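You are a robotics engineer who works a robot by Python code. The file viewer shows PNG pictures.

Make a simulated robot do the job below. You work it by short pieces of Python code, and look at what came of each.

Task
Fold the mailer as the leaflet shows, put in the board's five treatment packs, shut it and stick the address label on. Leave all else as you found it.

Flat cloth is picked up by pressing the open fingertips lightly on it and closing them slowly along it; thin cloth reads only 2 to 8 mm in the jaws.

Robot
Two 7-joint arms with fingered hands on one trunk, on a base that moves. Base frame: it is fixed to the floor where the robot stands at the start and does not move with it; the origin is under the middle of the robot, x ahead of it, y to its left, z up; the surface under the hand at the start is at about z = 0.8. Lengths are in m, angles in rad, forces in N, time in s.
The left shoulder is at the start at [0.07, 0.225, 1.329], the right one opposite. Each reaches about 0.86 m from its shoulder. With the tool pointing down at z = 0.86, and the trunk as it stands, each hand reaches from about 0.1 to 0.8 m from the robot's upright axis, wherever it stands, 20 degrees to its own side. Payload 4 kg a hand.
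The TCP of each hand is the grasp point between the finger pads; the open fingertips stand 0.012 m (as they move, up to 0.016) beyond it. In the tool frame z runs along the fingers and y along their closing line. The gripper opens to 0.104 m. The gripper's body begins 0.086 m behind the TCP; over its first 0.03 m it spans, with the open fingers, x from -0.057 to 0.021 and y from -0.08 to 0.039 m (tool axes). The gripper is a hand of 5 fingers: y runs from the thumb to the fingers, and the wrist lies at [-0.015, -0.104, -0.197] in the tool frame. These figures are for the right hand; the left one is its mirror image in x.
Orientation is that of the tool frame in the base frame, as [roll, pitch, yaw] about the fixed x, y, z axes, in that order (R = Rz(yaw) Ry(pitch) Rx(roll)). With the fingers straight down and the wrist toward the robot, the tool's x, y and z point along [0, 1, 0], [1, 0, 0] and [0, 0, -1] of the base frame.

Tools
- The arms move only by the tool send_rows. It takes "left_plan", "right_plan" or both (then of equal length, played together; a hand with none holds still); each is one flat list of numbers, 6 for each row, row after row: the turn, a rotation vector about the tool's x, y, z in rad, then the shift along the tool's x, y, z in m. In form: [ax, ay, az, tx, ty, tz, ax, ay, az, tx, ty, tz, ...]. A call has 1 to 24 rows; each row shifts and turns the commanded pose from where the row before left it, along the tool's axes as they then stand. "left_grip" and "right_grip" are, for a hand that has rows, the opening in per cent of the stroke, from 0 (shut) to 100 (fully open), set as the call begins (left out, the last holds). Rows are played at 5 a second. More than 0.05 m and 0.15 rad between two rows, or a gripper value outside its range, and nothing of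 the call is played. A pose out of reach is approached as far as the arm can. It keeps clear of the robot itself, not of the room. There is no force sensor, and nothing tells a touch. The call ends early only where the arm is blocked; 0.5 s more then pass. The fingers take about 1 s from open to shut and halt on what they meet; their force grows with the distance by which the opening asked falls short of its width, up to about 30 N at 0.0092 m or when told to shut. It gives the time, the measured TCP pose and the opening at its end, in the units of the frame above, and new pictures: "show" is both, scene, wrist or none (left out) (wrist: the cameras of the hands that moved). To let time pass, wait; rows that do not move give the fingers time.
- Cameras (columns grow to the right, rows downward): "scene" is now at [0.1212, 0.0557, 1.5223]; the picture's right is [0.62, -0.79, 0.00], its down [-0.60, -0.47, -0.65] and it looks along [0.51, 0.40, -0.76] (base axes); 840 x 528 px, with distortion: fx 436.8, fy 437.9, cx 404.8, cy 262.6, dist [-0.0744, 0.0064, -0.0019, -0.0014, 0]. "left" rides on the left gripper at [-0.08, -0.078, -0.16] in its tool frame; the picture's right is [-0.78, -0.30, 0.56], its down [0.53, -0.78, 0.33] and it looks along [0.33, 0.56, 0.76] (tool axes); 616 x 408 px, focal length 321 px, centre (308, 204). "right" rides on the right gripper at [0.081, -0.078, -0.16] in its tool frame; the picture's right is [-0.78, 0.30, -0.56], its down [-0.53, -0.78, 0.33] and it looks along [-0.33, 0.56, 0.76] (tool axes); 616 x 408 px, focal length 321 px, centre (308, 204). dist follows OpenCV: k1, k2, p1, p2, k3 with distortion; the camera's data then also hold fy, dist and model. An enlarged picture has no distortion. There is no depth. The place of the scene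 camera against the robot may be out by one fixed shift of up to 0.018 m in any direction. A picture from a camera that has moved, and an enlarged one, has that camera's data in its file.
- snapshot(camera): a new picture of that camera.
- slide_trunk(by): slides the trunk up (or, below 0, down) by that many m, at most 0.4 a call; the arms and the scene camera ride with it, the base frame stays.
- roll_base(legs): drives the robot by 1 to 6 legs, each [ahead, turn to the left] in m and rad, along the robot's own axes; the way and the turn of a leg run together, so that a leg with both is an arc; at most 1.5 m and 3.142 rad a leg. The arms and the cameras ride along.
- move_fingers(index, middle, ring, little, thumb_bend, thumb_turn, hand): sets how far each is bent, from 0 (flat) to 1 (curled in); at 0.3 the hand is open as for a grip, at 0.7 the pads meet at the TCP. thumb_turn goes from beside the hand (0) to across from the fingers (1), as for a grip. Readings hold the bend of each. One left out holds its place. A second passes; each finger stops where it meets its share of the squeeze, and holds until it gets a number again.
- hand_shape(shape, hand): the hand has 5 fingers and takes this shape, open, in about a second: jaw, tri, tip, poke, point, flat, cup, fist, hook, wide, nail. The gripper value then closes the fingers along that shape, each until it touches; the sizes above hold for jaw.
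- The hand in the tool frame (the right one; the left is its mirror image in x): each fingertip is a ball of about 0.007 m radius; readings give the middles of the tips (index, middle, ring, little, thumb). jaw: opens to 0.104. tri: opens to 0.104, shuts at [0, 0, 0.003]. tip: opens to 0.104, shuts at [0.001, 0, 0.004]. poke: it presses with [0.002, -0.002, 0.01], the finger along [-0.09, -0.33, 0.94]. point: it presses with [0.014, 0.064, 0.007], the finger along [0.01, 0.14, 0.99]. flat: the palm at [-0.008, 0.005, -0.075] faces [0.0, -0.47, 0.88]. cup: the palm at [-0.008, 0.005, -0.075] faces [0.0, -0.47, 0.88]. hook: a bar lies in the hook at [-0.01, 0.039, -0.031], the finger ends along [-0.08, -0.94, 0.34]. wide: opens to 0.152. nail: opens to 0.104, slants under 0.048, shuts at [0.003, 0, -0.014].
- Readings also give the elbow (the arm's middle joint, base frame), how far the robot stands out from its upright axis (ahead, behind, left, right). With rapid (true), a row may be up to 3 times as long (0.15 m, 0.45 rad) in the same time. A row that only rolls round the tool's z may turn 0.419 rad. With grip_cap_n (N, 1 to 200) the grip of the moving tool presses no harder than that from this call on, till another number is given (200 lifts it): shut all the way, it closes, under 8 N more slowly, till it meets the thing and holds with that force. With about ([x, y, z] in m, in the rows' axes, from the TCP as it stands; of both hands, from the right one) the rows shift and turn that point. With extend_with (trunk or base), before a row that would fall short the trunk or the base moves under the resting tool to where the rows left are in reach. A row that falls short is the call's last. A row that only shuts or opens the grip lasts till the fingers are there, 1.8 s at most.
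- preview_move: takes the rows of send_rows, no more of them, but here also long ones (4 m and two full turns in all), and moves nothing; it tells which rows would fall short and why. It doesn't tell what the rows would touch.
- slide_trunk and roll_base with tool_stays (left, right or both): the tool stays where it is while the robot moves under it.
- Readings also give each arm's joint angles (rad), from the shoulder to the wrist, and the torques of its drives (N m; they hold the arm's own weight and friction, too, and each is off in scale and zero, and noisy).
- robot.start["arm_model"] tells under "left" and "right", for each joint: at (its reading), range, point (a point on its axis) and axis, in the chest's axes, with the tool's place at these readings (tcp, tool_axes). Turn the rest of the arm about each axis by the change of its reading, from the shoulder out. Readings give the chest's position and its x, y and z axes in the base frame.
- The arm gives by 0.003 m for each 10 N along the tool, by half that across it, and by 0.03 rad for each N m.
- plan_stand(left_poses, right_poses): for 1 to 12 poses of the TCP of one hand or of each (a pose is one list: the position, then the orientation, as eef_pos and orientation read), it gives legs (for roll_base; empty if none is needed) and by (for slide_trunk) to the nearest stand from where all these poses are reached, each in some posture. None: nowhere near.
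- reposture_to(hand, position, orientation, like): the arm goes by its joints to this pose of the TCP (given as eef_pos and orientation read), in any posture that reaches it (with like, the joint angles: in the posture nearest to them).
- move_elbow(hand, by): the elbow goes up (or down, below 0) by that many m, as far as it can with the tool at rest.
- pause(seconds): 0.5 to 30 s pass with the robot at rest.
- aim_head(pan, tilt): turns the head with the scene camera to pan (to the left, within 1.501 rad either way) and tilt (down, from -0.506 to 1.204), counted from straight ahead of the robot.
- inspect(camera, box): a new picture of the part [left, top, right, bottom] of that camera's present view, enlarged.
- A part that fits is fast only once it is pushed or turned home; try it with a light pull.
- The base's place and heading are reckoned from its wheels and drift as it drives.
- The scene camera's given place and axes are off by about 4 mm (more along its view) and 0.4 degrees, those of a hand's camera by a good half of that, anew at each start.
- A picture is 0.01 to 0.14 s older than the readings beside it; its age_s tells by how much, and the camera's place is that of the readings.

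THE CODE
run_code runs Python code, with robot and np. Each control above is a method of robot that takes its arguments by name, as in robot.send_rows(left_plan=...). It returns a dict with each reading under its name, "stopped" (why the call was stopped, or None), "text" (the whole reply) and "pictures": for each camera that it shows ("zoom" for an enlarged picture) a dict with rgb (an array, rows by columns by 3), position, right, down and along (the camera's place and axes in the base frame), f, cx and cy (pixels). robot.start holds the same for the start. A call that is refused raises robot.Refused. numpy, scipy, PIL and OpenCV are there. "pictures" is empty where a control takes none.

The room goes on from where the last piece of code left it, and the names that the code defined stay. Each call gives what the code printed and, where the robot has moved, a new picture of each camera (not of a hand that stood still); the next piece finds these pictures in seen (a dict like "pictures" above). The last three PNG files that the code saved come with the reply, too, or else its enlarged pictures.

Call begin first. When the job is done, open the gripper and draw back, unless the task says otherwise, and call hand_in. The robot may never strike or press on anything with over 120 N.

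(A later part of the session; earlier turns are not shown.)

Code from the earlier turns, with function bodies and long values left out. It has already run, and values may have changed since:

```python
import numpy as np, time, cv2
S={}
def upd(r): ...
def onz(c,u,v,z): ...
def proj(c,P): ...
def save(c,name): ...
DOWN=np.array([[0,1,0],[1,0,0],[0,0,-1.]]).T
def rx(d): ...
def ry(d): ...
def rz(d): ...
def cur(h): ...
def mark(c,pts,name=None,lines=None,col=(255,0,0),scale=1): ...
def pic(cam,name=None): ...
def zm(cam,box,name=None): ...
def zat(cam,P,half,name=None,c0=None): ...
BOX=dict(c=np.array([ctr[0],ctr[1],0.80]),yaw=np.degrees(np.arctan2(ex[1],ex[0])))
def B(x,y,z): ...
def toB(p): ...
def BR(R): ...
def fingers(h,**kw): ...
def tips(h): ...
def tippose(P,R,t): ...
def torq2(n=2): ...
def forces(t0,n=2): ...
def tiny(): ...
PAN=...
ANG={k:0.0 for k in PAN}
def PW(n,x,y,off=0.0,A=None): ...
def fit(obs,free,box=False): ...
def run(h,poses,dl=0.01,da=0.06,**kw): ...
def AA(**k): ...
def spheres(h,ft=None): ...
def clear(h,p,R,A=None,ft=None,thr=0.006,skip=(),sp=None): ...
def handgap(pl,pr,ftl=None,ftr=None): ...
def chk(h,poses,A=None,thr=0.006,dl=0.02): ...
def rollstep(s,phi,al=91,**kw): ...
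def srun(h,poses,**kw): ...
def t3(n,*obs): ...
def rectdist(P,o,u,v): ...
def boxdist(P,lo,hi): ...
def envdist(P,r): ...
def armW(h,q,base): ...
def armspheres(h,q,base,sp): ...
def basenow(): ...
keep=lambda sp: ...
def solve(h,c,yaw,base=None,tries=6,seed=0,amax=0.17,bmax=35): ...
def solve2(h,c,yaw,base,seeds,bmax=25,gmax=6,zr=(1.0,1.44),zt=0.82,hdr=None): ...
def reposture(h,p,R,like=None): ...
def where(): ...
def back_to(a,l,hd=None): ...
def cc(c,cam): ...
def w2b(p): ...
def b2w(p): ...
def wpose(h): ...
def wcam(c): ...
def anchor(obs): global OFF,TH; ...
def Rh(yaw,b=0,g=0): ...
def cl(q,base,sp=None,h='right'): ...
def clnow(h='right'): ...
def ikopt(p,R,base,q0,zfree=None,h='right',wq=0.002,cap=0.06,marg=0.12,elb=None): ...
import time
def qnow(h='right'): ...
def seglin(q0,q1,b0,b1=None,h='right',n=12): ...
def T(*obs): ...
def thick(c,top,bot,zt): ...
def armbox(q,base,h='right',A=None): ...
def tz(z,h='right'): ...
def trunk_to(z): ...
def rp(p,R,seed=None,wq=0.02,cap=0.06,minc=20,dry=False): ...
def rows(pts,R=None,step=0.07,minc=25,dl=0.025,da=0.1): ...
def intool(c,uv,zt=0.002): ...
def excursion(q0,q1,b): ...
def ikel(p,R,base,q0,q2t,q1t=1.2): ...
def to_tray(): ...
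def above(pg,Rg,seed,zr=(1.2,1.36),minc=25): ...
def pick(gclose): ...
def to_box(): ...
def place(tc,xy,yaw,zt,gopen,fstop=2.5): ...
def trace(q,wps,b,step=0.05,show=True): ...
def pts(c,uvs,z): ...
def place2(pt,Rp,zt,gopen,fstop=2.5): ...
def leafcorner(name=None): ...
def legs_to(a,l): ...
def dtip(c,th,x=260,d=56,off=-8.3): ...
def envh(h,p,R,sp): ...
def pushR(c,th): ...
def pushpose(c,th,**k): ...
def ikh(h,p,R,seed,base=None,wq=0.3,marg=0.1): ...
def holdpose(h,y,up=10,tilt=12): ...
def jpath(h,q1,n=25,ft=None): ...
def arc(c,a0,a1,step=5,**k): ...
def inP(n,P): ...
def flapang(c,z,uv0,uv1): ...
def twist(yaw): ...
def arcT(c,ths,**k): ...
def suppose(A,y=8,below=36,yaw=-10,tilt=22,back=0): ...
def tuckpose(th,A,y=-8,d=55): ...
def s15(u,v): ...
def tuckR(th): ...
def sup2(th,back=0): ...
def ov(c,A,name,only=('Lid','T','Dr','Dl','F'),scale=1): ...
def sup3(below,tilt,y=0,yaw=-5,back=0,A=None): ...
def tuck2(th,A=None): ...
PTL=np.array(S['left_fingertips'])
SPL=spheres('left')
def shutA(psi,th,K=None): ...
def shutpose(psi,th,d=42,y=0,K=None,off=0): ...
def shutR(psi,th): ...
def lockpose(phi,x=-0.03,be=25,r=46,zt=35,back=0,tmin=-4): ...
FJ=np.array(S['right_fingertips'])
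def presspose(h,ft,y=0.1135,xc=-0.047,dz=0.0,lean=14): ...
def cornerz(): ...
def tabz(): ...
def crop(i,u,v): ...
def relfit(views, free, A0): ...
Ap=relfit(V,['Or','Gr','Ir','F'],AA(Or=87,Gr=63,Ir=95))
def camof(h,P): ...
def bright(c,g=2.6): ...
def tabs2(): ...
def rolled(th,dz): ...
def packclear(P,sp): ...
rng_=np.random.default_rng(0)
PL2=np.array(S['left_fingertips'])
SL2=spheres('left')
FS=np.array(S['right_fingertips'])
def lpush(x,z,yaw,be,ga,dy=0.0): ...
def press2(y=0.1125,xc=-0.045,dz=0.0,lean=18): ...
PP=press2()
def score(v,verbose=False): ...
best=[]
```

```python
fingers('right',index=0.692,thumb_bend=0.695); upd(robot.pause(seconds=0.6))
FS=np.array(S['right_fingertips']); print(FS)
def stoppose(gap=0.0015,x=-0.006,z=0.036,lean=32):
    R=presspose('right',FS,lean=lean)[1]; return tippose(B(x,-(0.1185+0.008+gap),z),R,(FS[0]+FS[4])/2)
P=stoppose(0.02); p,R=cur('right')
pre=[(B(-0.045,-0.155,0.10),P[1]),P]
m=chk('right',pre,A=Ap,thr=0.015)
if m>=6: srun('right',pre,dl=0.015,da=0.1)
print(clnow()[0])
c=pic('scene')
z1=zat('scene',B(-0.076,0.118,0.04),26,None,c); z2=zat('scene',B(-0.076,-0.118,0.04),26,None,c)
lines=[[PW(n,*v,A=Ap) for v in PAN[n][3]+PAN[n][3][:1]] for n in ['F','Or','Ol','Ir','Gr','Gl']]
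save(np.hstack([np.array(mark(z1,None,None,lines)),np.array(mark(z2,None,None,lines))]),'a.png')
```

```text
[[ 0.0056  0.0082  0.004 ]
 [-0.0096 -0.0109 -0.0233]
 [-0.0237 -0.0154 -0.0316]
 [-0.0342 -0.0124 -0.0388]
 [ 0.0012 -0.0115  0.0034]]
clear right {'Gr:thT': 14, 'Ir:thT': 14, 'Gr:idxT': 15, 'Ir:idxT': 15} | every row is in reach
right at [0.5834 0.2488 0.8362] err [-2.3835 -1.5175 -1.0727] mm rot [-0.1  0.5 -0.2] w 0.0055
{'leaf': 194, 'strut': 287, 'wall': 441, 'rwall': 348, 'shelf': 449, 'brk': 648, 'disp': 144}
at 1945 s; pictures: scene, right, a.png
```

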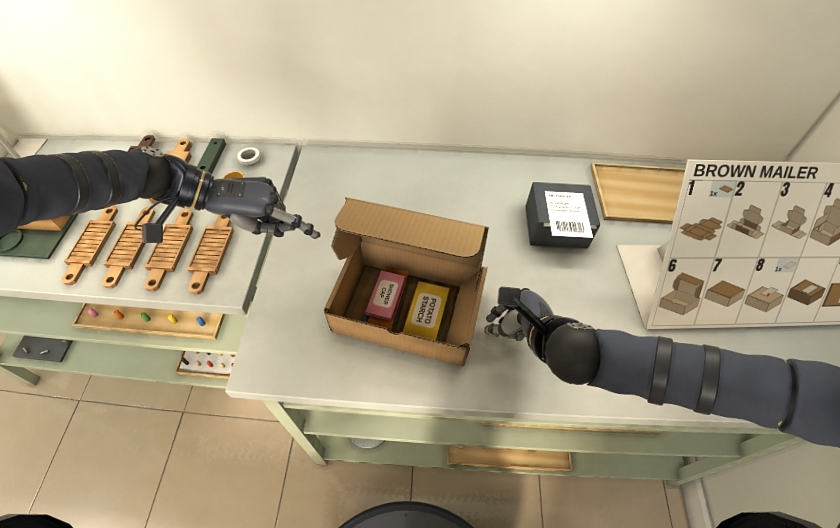

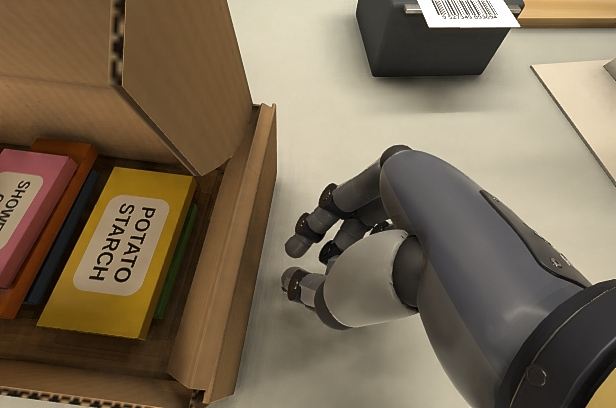

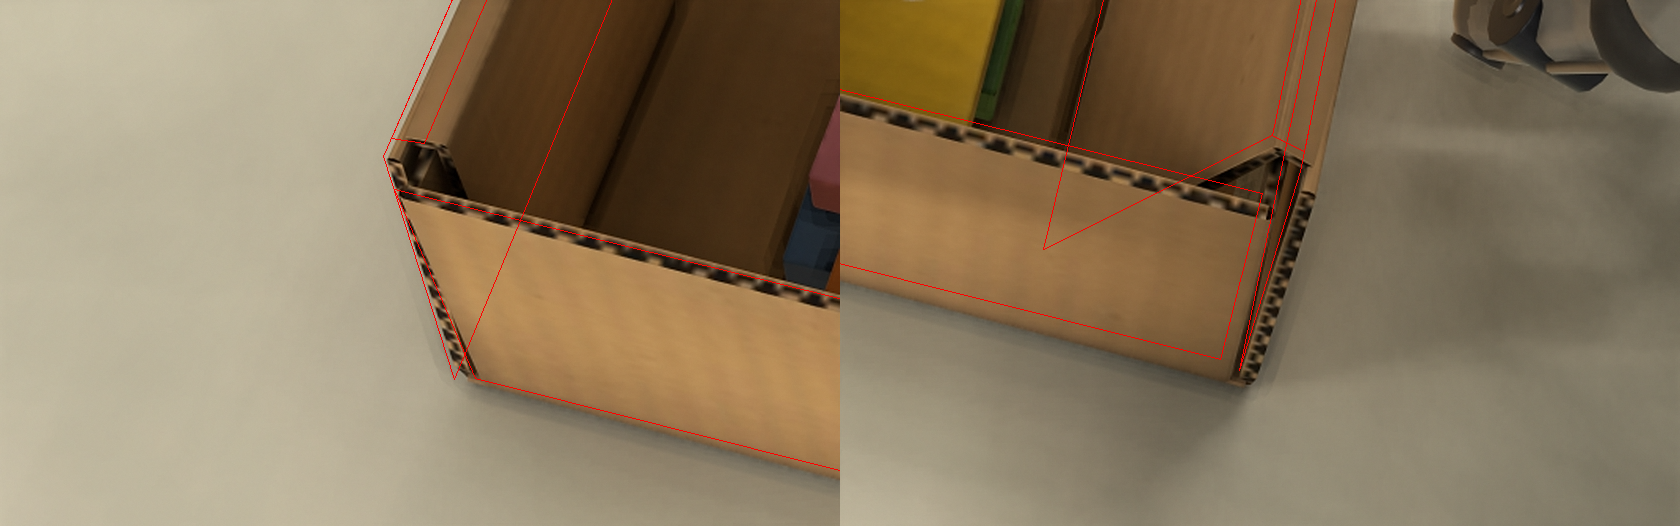

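```python
ANG.update(Or=89.0)
fit([(z1,'Ol',(-77.5,197),(393,160)),(z1,'Ol',(-77.5,118.5),(464,374)),(z1,'F',(-154,115),(404,191)),(z2,'Or',(-77.5,-197),(1308-840,194)),(z2,'Or',(-77.5,-118.5),(1247-840,380)),(z2,'F',(-154,-115),(1272-840,212))],['F','Or'],box=True)
Ap=AA(Gr=63,Ir=94)
LV=(-46,1,-1); LX=0.0
Pin=lpush(LX,0.047,*LV,dy=0.021)
print(clear('left',*Pin,A=Ap,sp=SL2,thr=0.02),packclear(Pin,SL2))
p,R=cur('left'); print(toB(p))
bx=lambda x,y,z: rz(BOX['yaw'])@np.array([x,y,z])
way=[(p+bx(-0.10,0.03,0.04),R),(Pin[0]+bx(-0.12,0.17,0.075),Pin[1]),(Pin[0]+bx(-0.085,0.02,0.06),Pin[1]),(Pin[0]+bx(-0.035,0.008,0.045),Pin[1]),(Pin[0]+bx(-0.012,0.003,0.02),Pin[1]),Pin]
m=chk('left',way,A=Ap,thr=0.02)
q=qnow('left'); PS=stoppose()
for P in way:
    q,e,el=ikh('left',*P,q); print(q.round(2),round(e,4),armbox(q,basenow(),'left',Ap),handgap(P,PS,PL2,FS),packclear(P,SL2))
```

```text
{'F': np.float64(85.6), 'Or': np.float64(88.8)} {'c': array([0.6228, 0.3947, 0.8   ]), 'yaw': np.float64(-13.407113888113278)} res [0.6 0.8 0.  0.9 0.8 0.4]
{'Ir:idxT': 9, 'Ir:idx3': 11, 'T:wrist': 13, 'Ir:idx2': 14, 'F:th1': 17} 14
[0.0091 0.2209 0.125 ]
clear left {'Ir:idxT': 9, 'Ir:idx3': 11, 'T:wrist': 13, 'Ir:idx2': 14, 'F:th1': 17, 'F:idxT': 20} | every row is in reach
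[ 1.26  1.09 -1.72  1.43 -0.52  0.98  1.4 ] 0.0 {} (294, 'idxT', 'cam') 184
[ 0.12  0.76 -0.39  2.08 -2.06  1.2   2.67] 0.0 {} (209, 'idx1', 'cam') 99
[ 0.1   0.19 -0.48  2.04 -2.58  1.44  2.7 ] 0.0 {} (76, 'idxT', 'th1') 78
[ 0.23  0.13 -0.53  1.83 -2.58  1.37  2.68] 0.0 {} (49, 'idxT', 'th1') 59
[ 0.28  0.12 -0.57  1.69 -2.56  1.27  2.66] 0.0 {'T:fore': 30} (39, 'idxT', 'th2') 34
[ 0.31  0.12 -0.6   1.6  -2.55  1.2   2.65] 0.0 {'T:fore': 16} (35, 'idxT', 'idxT') 14
at 1945 s; pictures: scene
```

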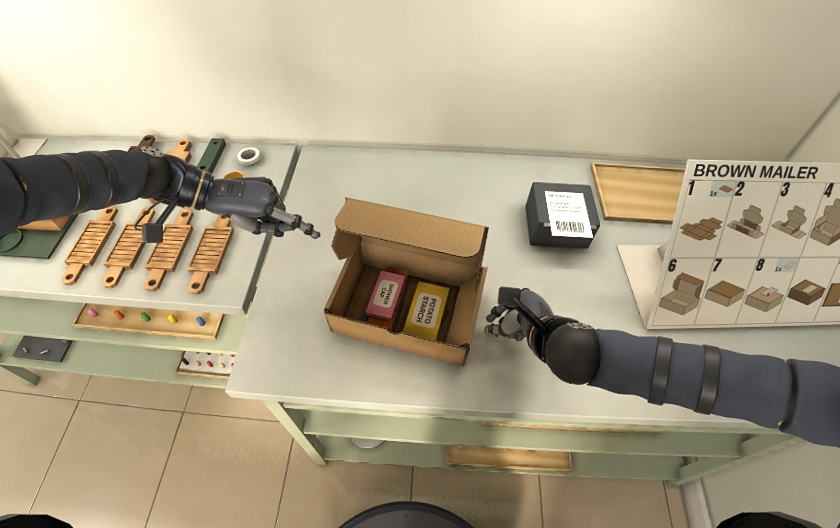

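```python
srun('right',[stoppose(0.001)],dl=0.006)
for P in way[:3]:
    srun('left',[P],dl=0.02,da=0.1,verbose=False)
    print(qnow('left').round(2),b2w(S['left_elbow']).round(2),armbox(qnow('left'),basenow(),'left',Ap),round(basenow()[3],3))
q=qnow('left')
for P in way[3:]+[lpush(LX,0.0115,*LV)]:
    q,e,el=ikh('left',*P,q,wq=1.0); print(q.round(2),round(e,4),el.round(2),armbox(q,basenow(),'left',Ap))
```

```text
right at [0.5854 0.2668 0.8365] err [-1.6224 -0.1376 -0.7727] mm rot [-0.1  0.5 -0.2] w 0.0055
[ 1.56  1.04 -2.16  1.43 -0.23  0.92  1.2 ] [0.34 0.89 1.29] {} 1.302
[ 0.03  0.53 -0.17  2.08 -2.17  1.42  2.52] [0.19 0.77 1.01] {} 1.302
[ 0.12  0.22 -0.51  2.04 -2.57  1.42  2.73] [0.22 0.67 0.98] {} 1.302
[ 0.23  0.14 -0.53  1.83 -2.57  1.37  2.69] 0.0 [0.26 0.65 0.99] {}
[ 0.27  0.12 -0.55  1.69 -2.57  1.28  2.65] 0.0 [0.27 0.64 0.99] {'T:fore': 30}
[ 0.3   0.11 -0.58  1.6  -2.56  1.21  2.63] 0.0 [0.28 0.64 0.99] {'T:fore': 16}
[ 0.29  0.08 -0.63  1.49 -2.58  1.1   2.62] 0.0 [0.28 0.62 0.99] {'T:fore': 25}
at 1955 s; pictures: scene, right, left
```

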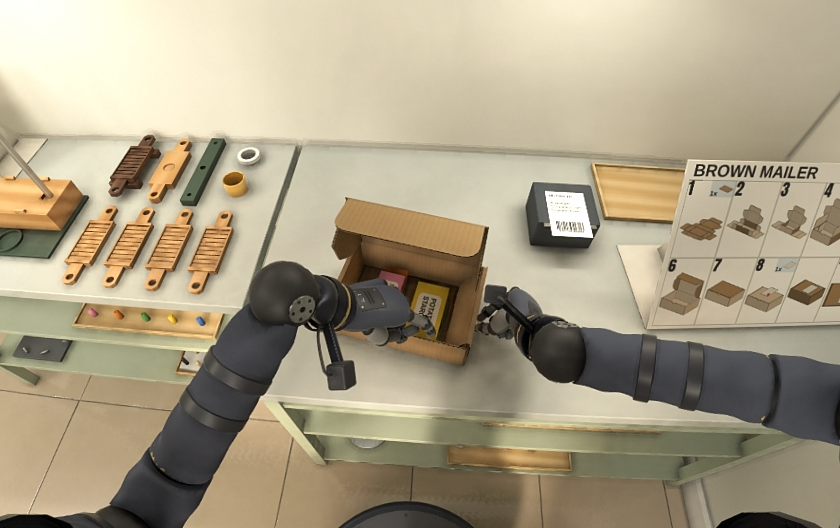

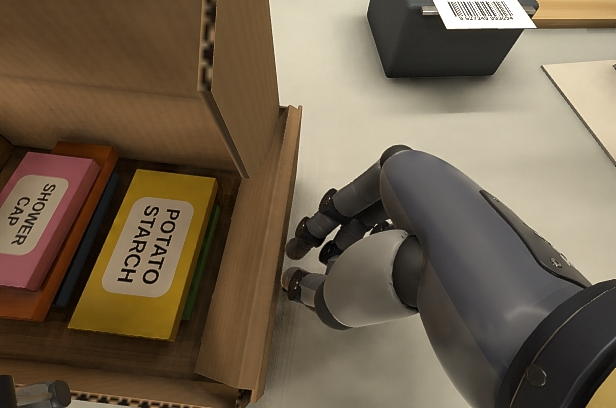

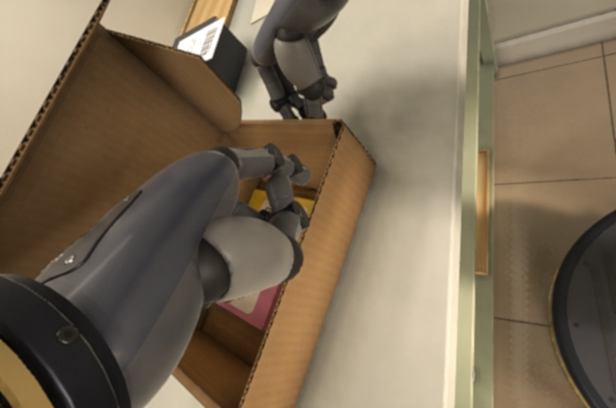

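```python
srun('left',way[3:],dl=0.008)
print(armbox(qnow('left'),basenow(),'left',Ap))
t0=torq2(2)
for z,dy in [(0.043,0.010),(0.038,0.003)]:
    srun('left',[lpush(LX,z,*LV,dy=dy)],dl=0.002,verbose=False)
    print((toB(tips('left')[0])*1000).round(1),forces(t0))
zat('left',B(-0.02,-0.108,0.02),60,'a.png')
zat('right',B(-0.0,-0.105,0.03),90,'b.png')
```

```text
left at [0.5861 0.3785 0.8455] err [1.7342 0.073  0.2611] mm rot [ 0.2 -0.3  0.1] w 0.0283
{'T:fore': 14}
[  1.8 -88.8  41. ] {'left': array([-0.2,  1.1,  0.1]), 'right': array([-1.2, -0.4,  1.4])}
[  1.4 -95.6  37.2] {'left': array([0.3, 1.2, 0.7]), 'right': array([-2. , -0.8,  2.3])}
at 1964 s; pictures: scene, left, a.png, b.png
```

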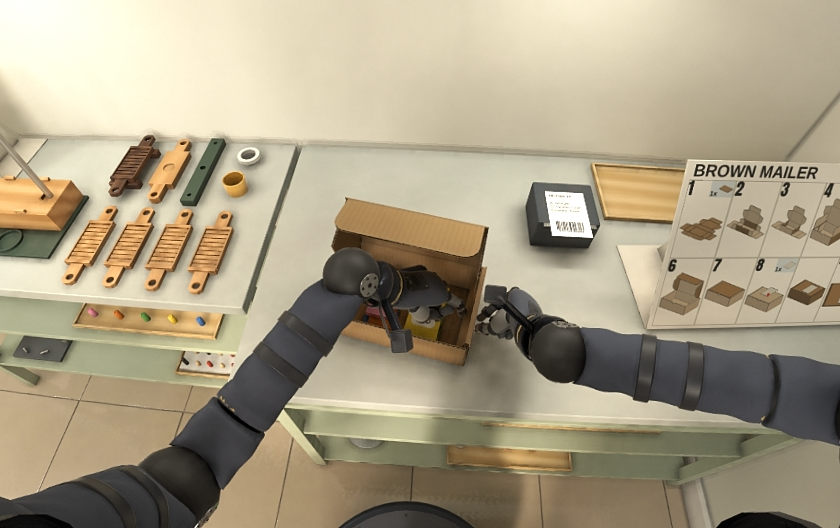

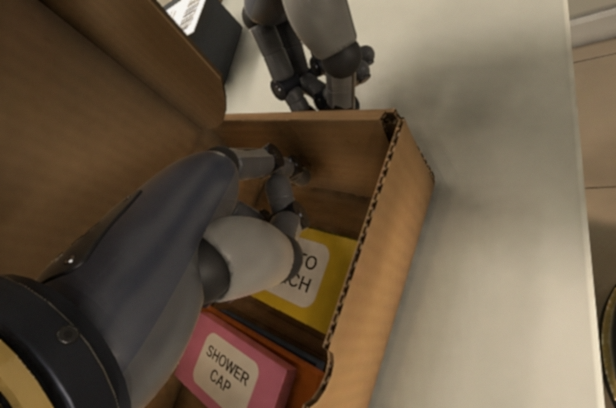

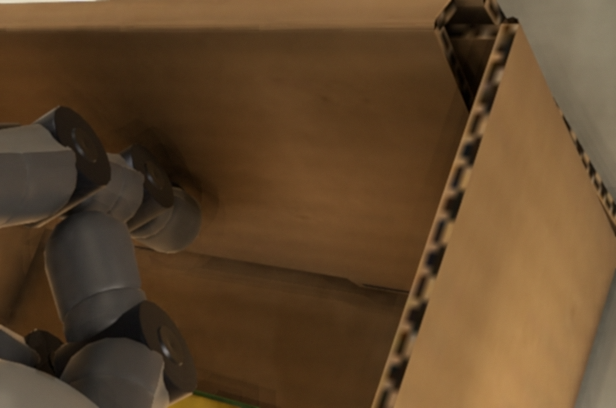

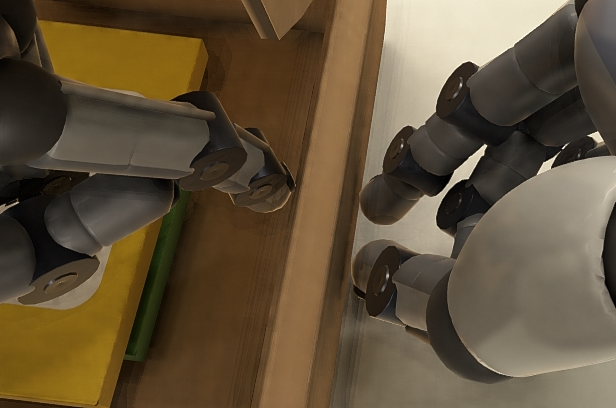

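```python
def tabL(): 
    c=pic('left'); return bright(zat('left',B(-0.03,-0.110,0.003),22,None,c),2.4)
ims=[]
for z,dy in [(0.026,0.001),(0.018,-0.001),(0.016,-0.004)]:
    srun('left',[lpush(LX,z,*LV,dy=dy)],dl=0.002,verbose=False)
    print((toB(tips('left')[0])*1000).round(1),forces(t0),(toB(tips('right')[0])*1000).round(1))
    ims.append(tabL())
ims.append(zat('right',B(-0.0,-0.105,0.03),90)['rgb'])
save(np.vstack([np.hstack(ims[:2]),np.hstack(ims[2:])]),'a.png')
```

```text
[  1.8 -99.   25.8] {'left': array([0.2, 1. , 0.4]), 'right': array([-0.9, -0.4,  0.9])} [   1.8 -127.9   34.2]
[  3.2 -99.6  16.1] {'left': array([0.1, 1.4, 0.7]), 'right': array([-1.2, -0.6,  1.5])} [   1.8 -127.9   34.2]
[   1.8 -102.8   16.4] {'left': array([-0.2,  2.1,  0.5]), 'right': array([-0.5, -0.3,  0.8])} [   1.8 -127.9   34.2]
at 1971 s; pictures: scene, left, a.png
```

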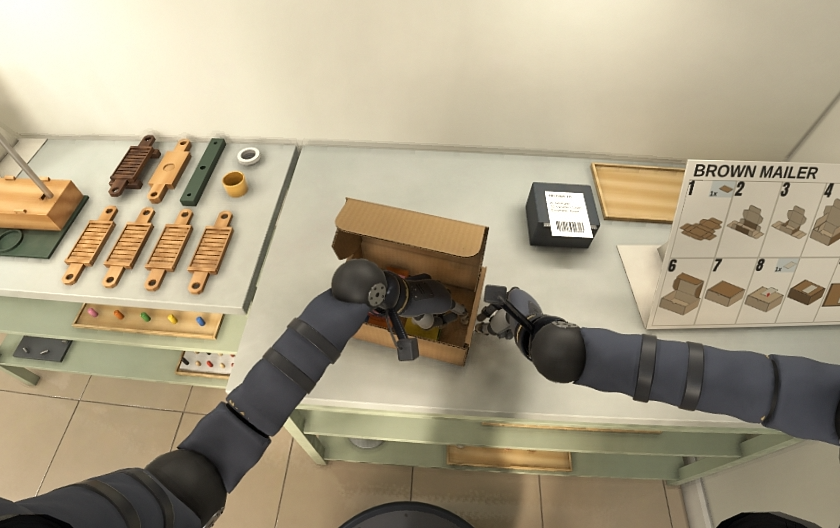

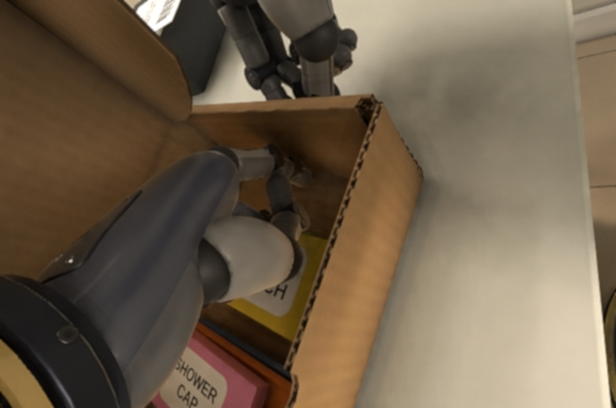

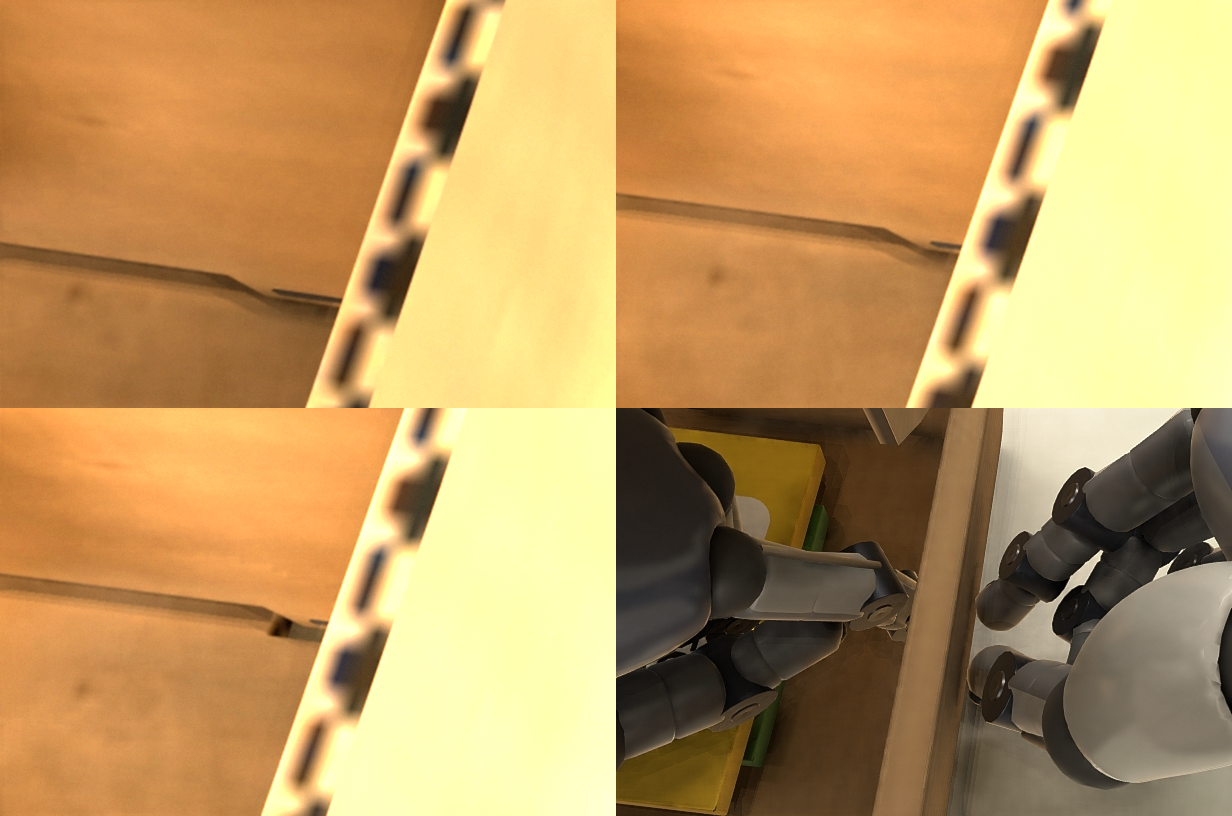

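```python
ims=[]
for z in [0.012,0.009,0.0065]:
    srun('left',[lpush(LX,z,*LV,dy=-0.004)],dl=0.0015,verbose=False)
    f=forces(t0); print((toB(tips('left')[0])*1000).round(1),f,S['left_bend'])
    ims.append(tabL())
    if f['left'][2]>11: break
while len(ims)<3: ims.append(ims[-1])
ims.append(zat('right',B(-0.0,-0.105,0.03),90)['rgb'])
save(np.vstack([np.hstack(ims[:2]),np.hstack(ims[2:])]),'a.png')
```

```text
[   2.  -102.1   11.5] {'left': array([-0.2,  1.8,  0. ]), 'right': array([-1.3, -0.7,  1.4])} [0.29, 1.0, 1.0, 1.0, 1.0, 0.93]
[   1.4 -102.8    8.2] {'left': array([0.4, 1.6, 1.5]), 'right': array([-1.2, -0.1,  0.9])} [0.29, 1.0, 1.0, 1.0, 1.0, 0.93]
[   3.7 -102.5    7.8] {'left': array([-0.1,  1.9,  3.9]), 'right': array([-1.3, -0.6,  1.3])} [0.29, 1.0, 1.0, 1.0, 1.0, 0.93]
at 1976 s; pictures: scene, left, a.png
```

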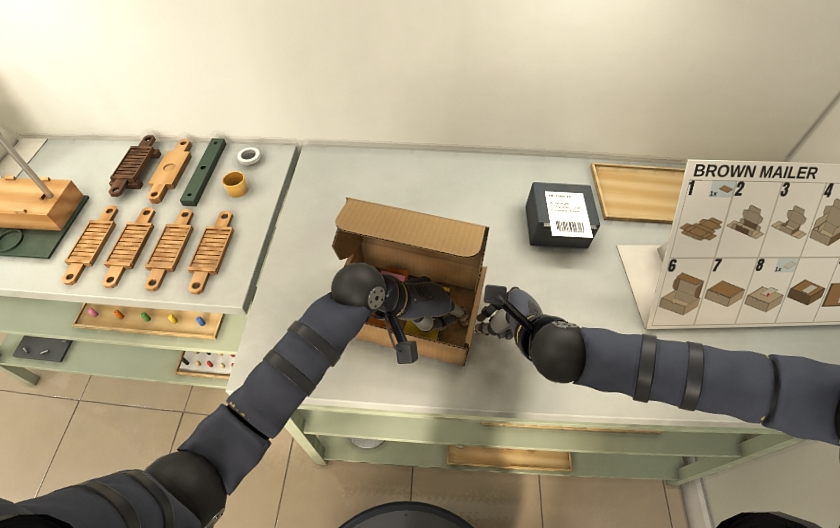

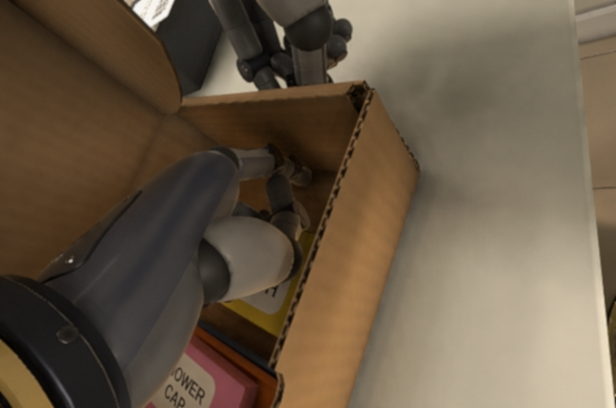

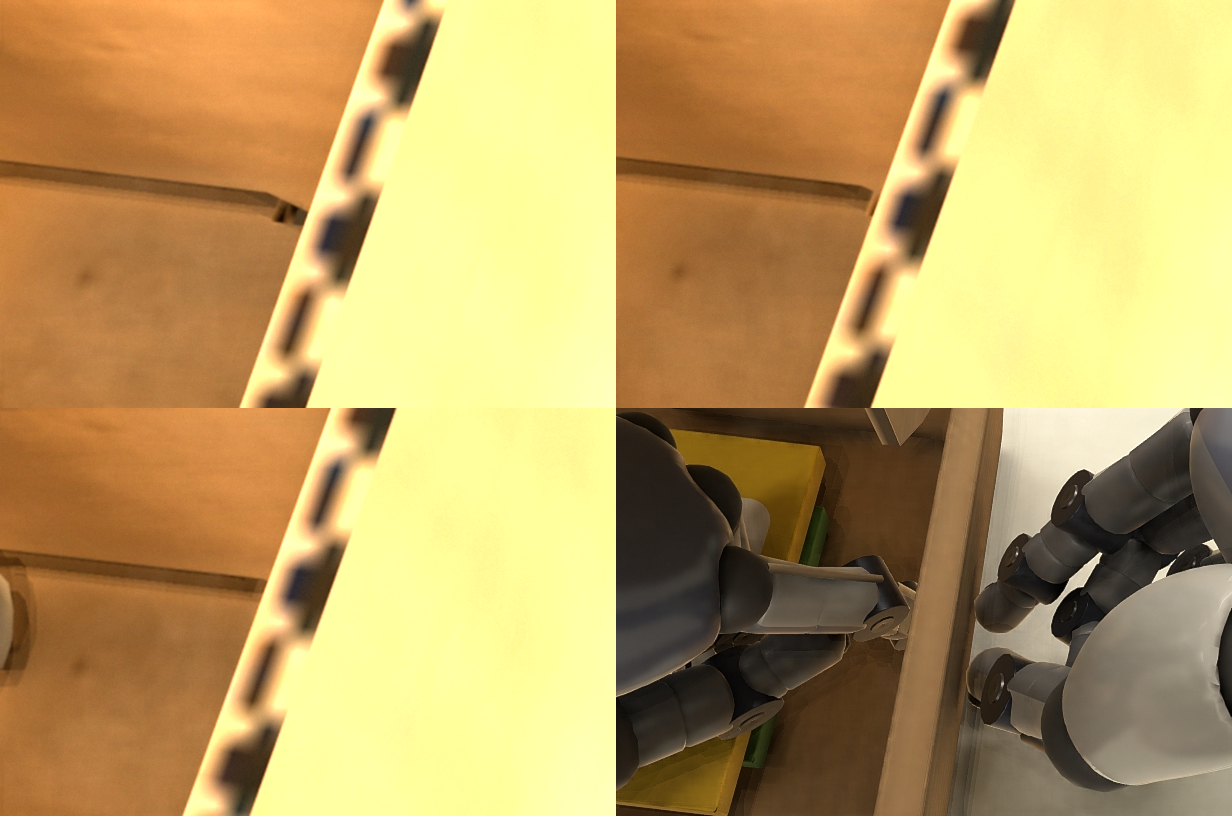

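```python
srun('left',[lpush(LX,0.003,*LV,dy=-0.004)],dl=0.0015,verbose=False)
print((toB(tips('left')[0])*1000).round(1),forces(t0))
cL=pic('left'); uvc=proj(cL,B(-0.074,-0.114,0.078))[0]; print(uvc)
def prof(): return zm('left',[uvc[0]-30,uvc[1]-20,uvc[0]+30,uvc[1]+20])
p0_=prof()
PP=press2(dz=0.008,xc=-0.048); print(handgap(wpose('left'),PP,PL2,FS))
way2=[stoppose(0.022),(B(-0.03,-0.155,0.10),stoppose()[1]),(PP[0]+bx(0,-0.02,0.008),PP[1]),PP]
m=chk('right',way2,thr=0.012)
print([handgap(wpose('left'),P,PL2,FS) for P in way2])
srun('right',way2[:1],dl=0.005)
if m>=0: srun('right',way2[1:],dl=0.012,da=0.08)
p1_=prof()
cr=pic('right')
save(np.vstack([np.hstack([p0_['rgb'],p1_['rgb']]),np.hstack([bright(zat('right',B(-0.04,-0.11,0.003),22,None,cr),2.2),zat('right',B(-0.05,-0.114,0.08),70,None,cr)['rgb']])]),'a.png')
print([ (toB(t)*1000).round(1) for t in tips('right')[[0,4]]])
```

```text
[   2.9 -103.3    7.9] {'left': array([-0.5,  3.3,  9.1]), 'right': array([-0.3, -0.7, -0.1])}
[348.6687  92.7832]
(27, 'palm', 'idxT')
clear right {'Dr:idx1': 7, 'Or:th2': 8, 'Dr:idx2': 8, 'Or:th3': 9, 'Or:thT': 10, 'Ir:thT': 10, 'Gr:thT': 10, 'Ir:idxT': 10, 'Gr:idxT': 10, 'Or:idxT': 11} | every row is in reach
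[(30, 'idx2', 'idxT'), (55, 'idx1', 'idxT'), (47, 'palm', 'idxT'), (27, 'palm', 'idxT')]
right at [0.5794 0.245  0.8368] err [-2.7272 -1.4943 -0.4727] mm rot [-0.1  0.3 -0.1] w 0.0052
right at [0.5483 0.292  0.9008] err [-1.4776  0.3348 -0.6405] mm rot [-0.4  0.2 -0. ] w 0.0052
[array([ -38.3, -112.7,   99.1]), array([ -59.6, -112.5,   98.3])]
at 1982 s; pictures: scene, right, a.png
```

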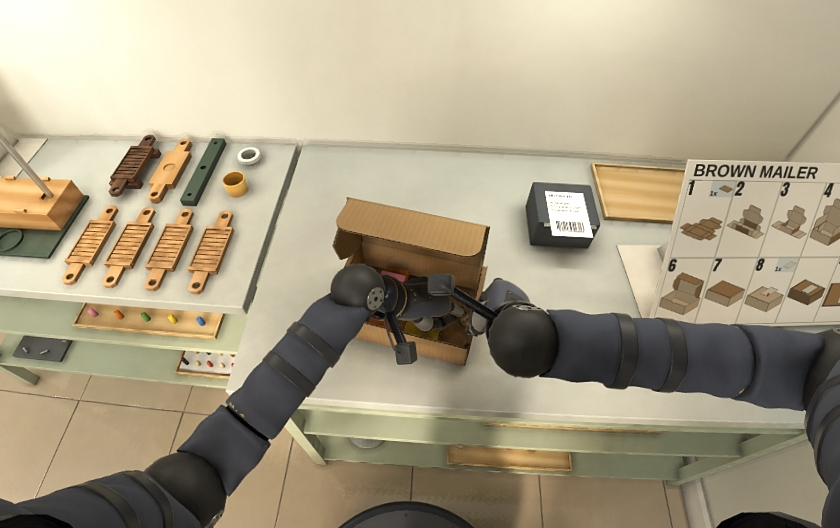

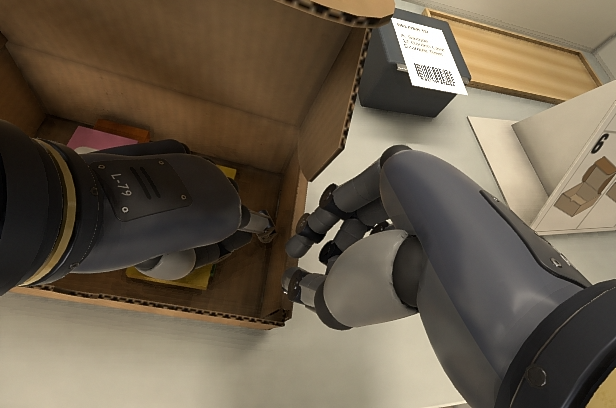

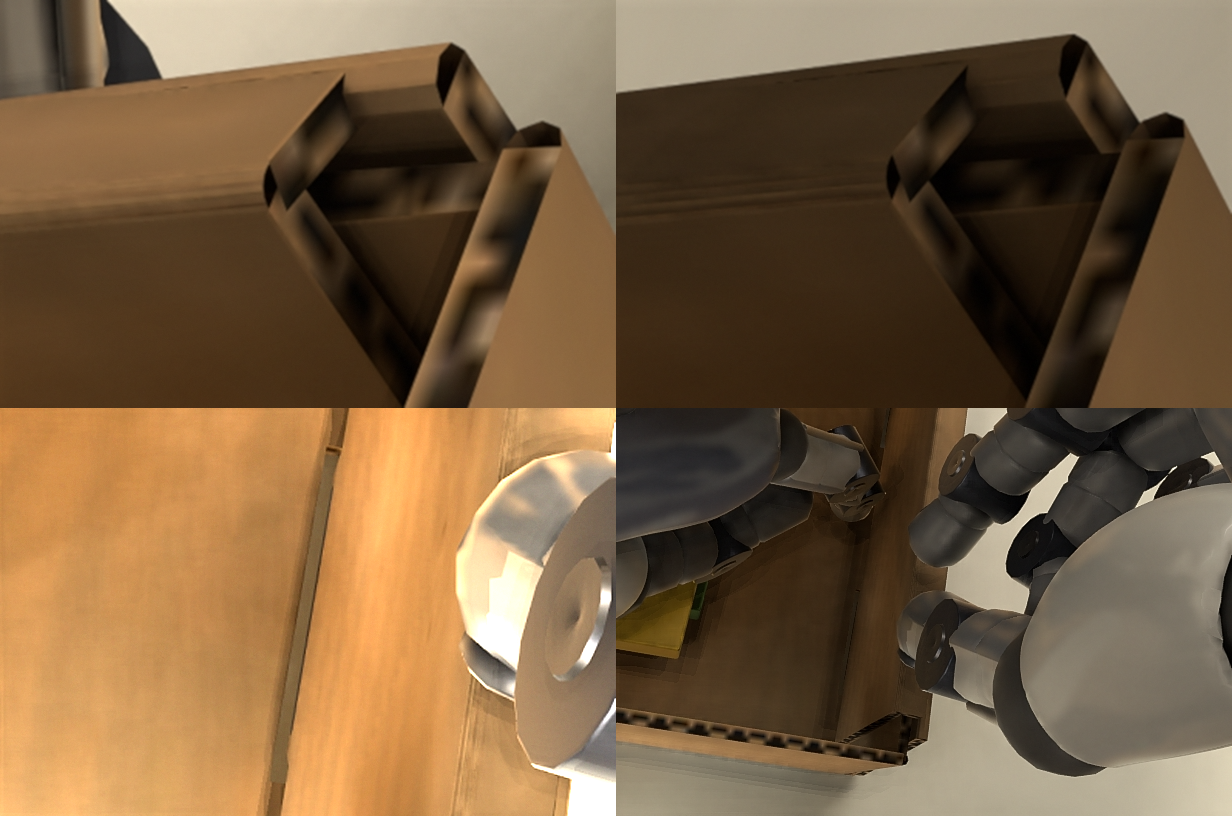

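```python
zr=zat('right',B(-0.05,-0.114,0.08),70,None,cr)
ti=toB(onz(zr,324,123,0.899)); ei=toB(onz(zr,301,180,0.8818)); eo=toB(onz(zr,329,175,0.879)); print(ti*1000,ei*1000,eo*1000)
YP=0.1127+(ti[1]-(ei[1]-0.0028)); print(YP)
YP=float(np.clip(YP,0.111,0.117))
t0=torq2(2); ims=[]
for dz in [0.001,-0.004,-0.009]:
    run('right',[press2(y=YP,dz=dz,xc=-0.048)],dl=0.0015,verbose=False)
    print(dz,[ (toB(t)*1000).round(1) for t in tips('right')[[0,4]]],forces(t0))
    ims.append(bright(prof(),2))
ims.append(zat('right',B(-0.05,-0.114,0.08),70)['rgb'])
save(np.vstack([np.hstack(ims[:2]),np.hstack(ims[2:])]),'a.png')
```

```text
[ -37.6221 -110.6716   99.    ] [ -45.2055 -111.0341   81.8   ] [ -41.8194 -117.9881   79.    ]
0.11586248529374277
0.001 [array([ -39. , -117.1,   93.9]), array([ -60.3, -116.9,   93.1])] {'left': array([-0.,  0.,  0.]), 'right': array([-0.2, -0.3,  0.5])}
-0.004 [array([ -39.3, -116.3,   91.9]), array([ -58.1, -117.6,   90.9])] {'left': array([ 0.4, -0.2, -0.8]), 'right': array([ 0.6, -0.8,  5.2])}
-0.009 [array([ -39.8, -116.8,   89.8]), array([ -56. , -119.4,   88.9])] {'left': array([ 0.9, -0.3, -1.5]), 'right': array([-1.3, -2.3, 14.9])}
at 1990 s; pictures: scene, right, a.png
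```

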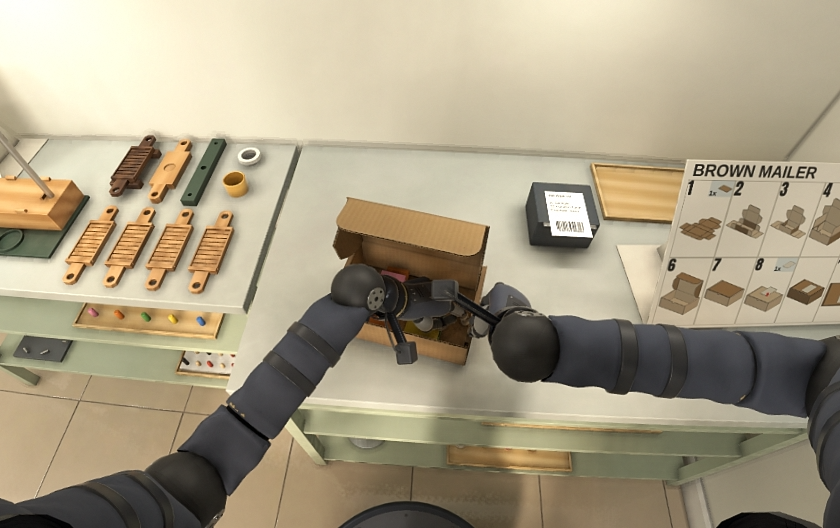

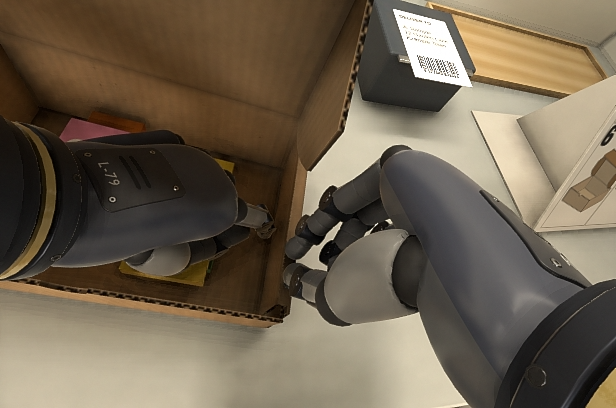

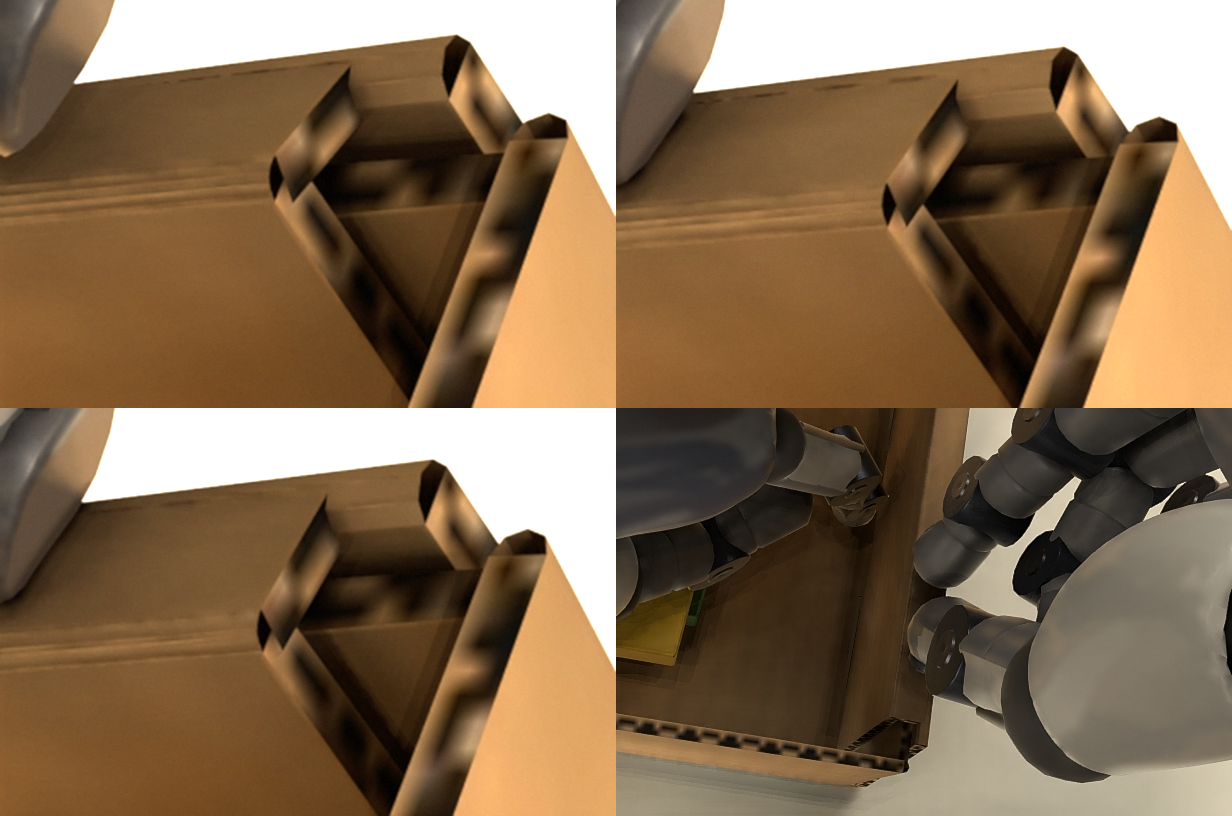

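```python
ims=[bright(prof(),2)]
for dz in [-0.013,-0.017]:
    run('right',[press2(y=YP-0.001,dz=dz,xc=-0.048)],dl=0.0015,verbose=False)
    print(dz,[ (toB(t)*1000).round(1) for t in tips('right')[[0,4]]],forces(t0))
    pz=prof(); ims.append(bright(pz,2))
ims.append(zat('right',B(-0.05,-0.114,0.08),70)['rgb'])
save(np.vstack([np.hstack(ims[:2]),np.hstack(ims[2:])]),'a.png')
for G in [70,75,80,85,90,95,100]:
    A=AA(Or=89,Gr=G,Ir=181-G); d=proj(pz,[PW('Gr',-74,-203,-1,A),PW('Gr',-74,-197,-1,A)]); print(G,(d[0]-d[1]).round(0))
```

```text
-0.013 [array([ -40.3, -116.5,   89.6]), array([ -56.5, -119.1,   88.7])] {'left': array([ 1.5, -0.2, -2.1]), 'right': array([-3.3, -4.6, 22.1])}
!! stop/err
right joints allow a turn about the tool's z of: [1.396, -6.283]
-0.017 [array([ -42.5, -117.4,   89.6]), array([ -56.7, -119.9,   90.2])] {'left': array([ 1.9, -0.4, -2.8]), 'right': array([-5.5, -4.2, 29.3])}
70 [-76.  88.]
75 [-71. 100.]
80 [-66. 111.]
85 [-60. 122.]
90 [-54. 131.]
95 [-47. 139.]
100 [-40. 147.]
at 1995 s; pictures: scene, a.png
```

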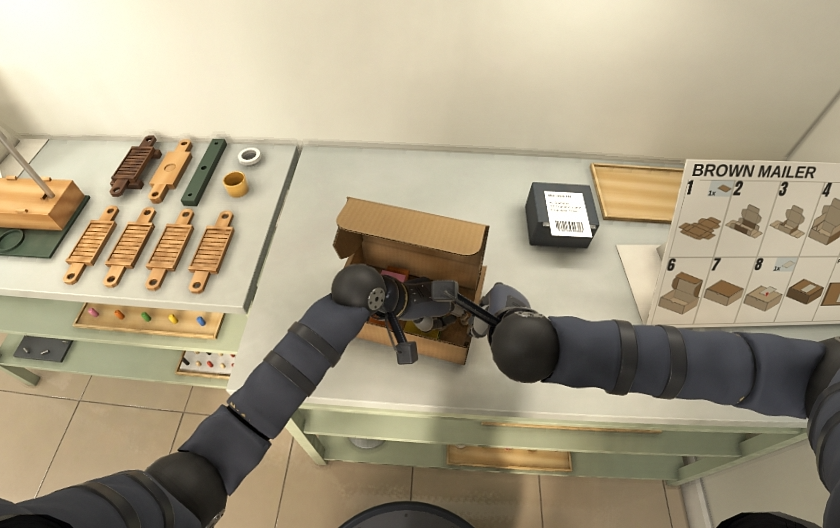

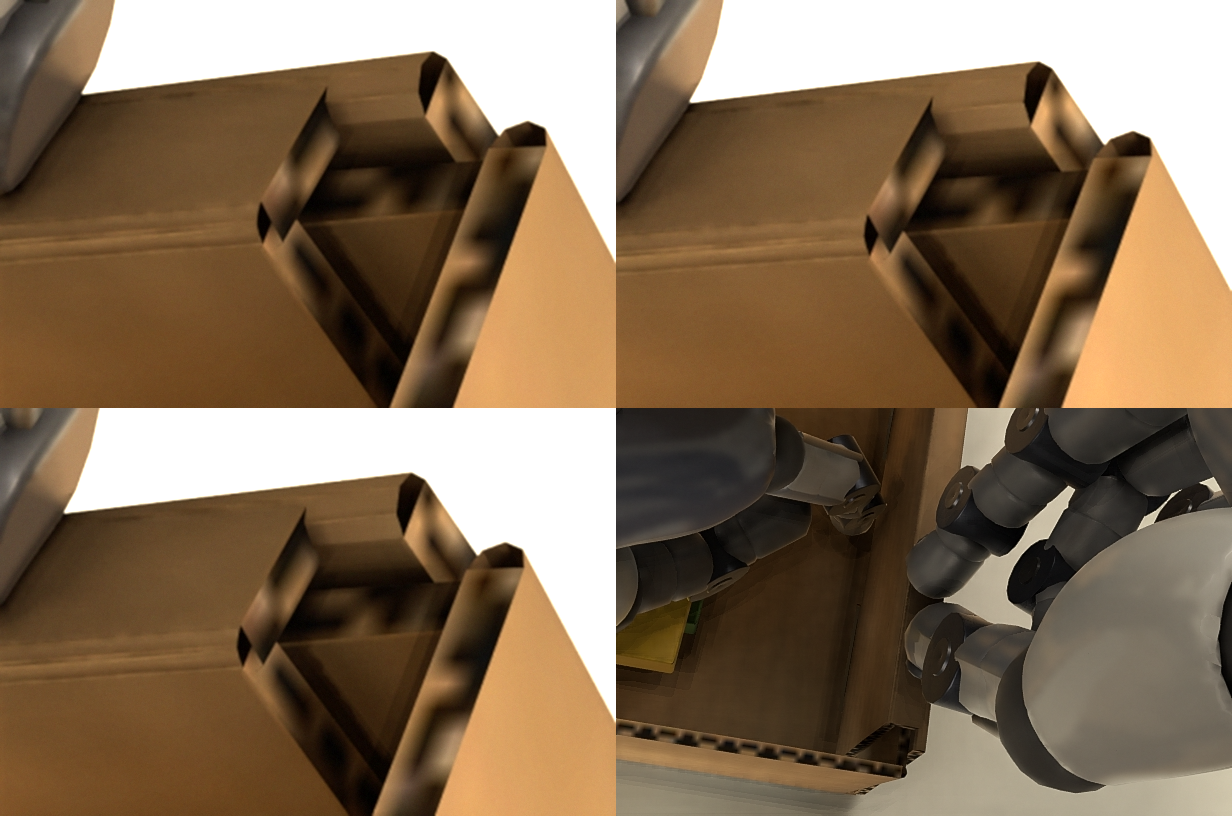

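```python
tt=time.time()
run('right',[press2(y=YP-0.001,dz=-0.020,xc=-0.048)],dl=0.0015,verbose=False)
ims=[]
for k in range(4):
    upd(robot.pause(seconds=30))
    print([ (toB(t)*1000).round(1) for t in tips('right')[[0,4]]],(toB(tips('left')[0])*1000).round(1),forces(t0),round(time.time()-tt))
    if k in (0,3): ims.append(bright(prof(),2))
cr=pic('right')
ims+= [bright(zat('right',B(-0.04,-0.11,0.003),22,None,cr),2.2),zat('right',B(-0.05,-0.114,0.08),70,None,cr)['rgb']]
save(np.vstack([np.hstack(ims[:2]),np.hstack(ims[2:])]),'a.png')
```

```text
!! stop/err
right joints allow a turn about the tool's z of: [1.396, -6.283]
[array([ -40.5, -117.2,   89.2]), array([ -56.5, -120.2,   90. ])] [   2.7 -104.1    8.2] {'left': array([ 2.2, -0.6, -3.6]), 'right': array([-5.3, -3.8, 33.9])} 48
[array([ -40.5, -117.3,   89.2]), array([ -56.5, -120.3,   90. ])] [   2.7 -104.1    8.2] {'left': array([ 2.1, -0.4, -3.4]), 'right': array([-5.3, -3.6, 33.9])} 92
[array([ -40.5, -117.3,   89.2]), array([ -56.5, -120.3,   90. ])] [   2.7 -104.1    8.2] {'left': array([ 2.1, -0.4, -3.5]), 'right': array([-5.6, -3.8, 34.1])} 141
[array([ -40.5, -117.3,   89.2]), array([ -56.5, -120.3,   90. ])] [   2.7 -104.1    8.2] {'left': array([ 2.2, -0.5, -3.6]), 'right': array([-5.5, -3.7, 34.5])} 193
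at 2119 s; pictures: scene, a.png
```

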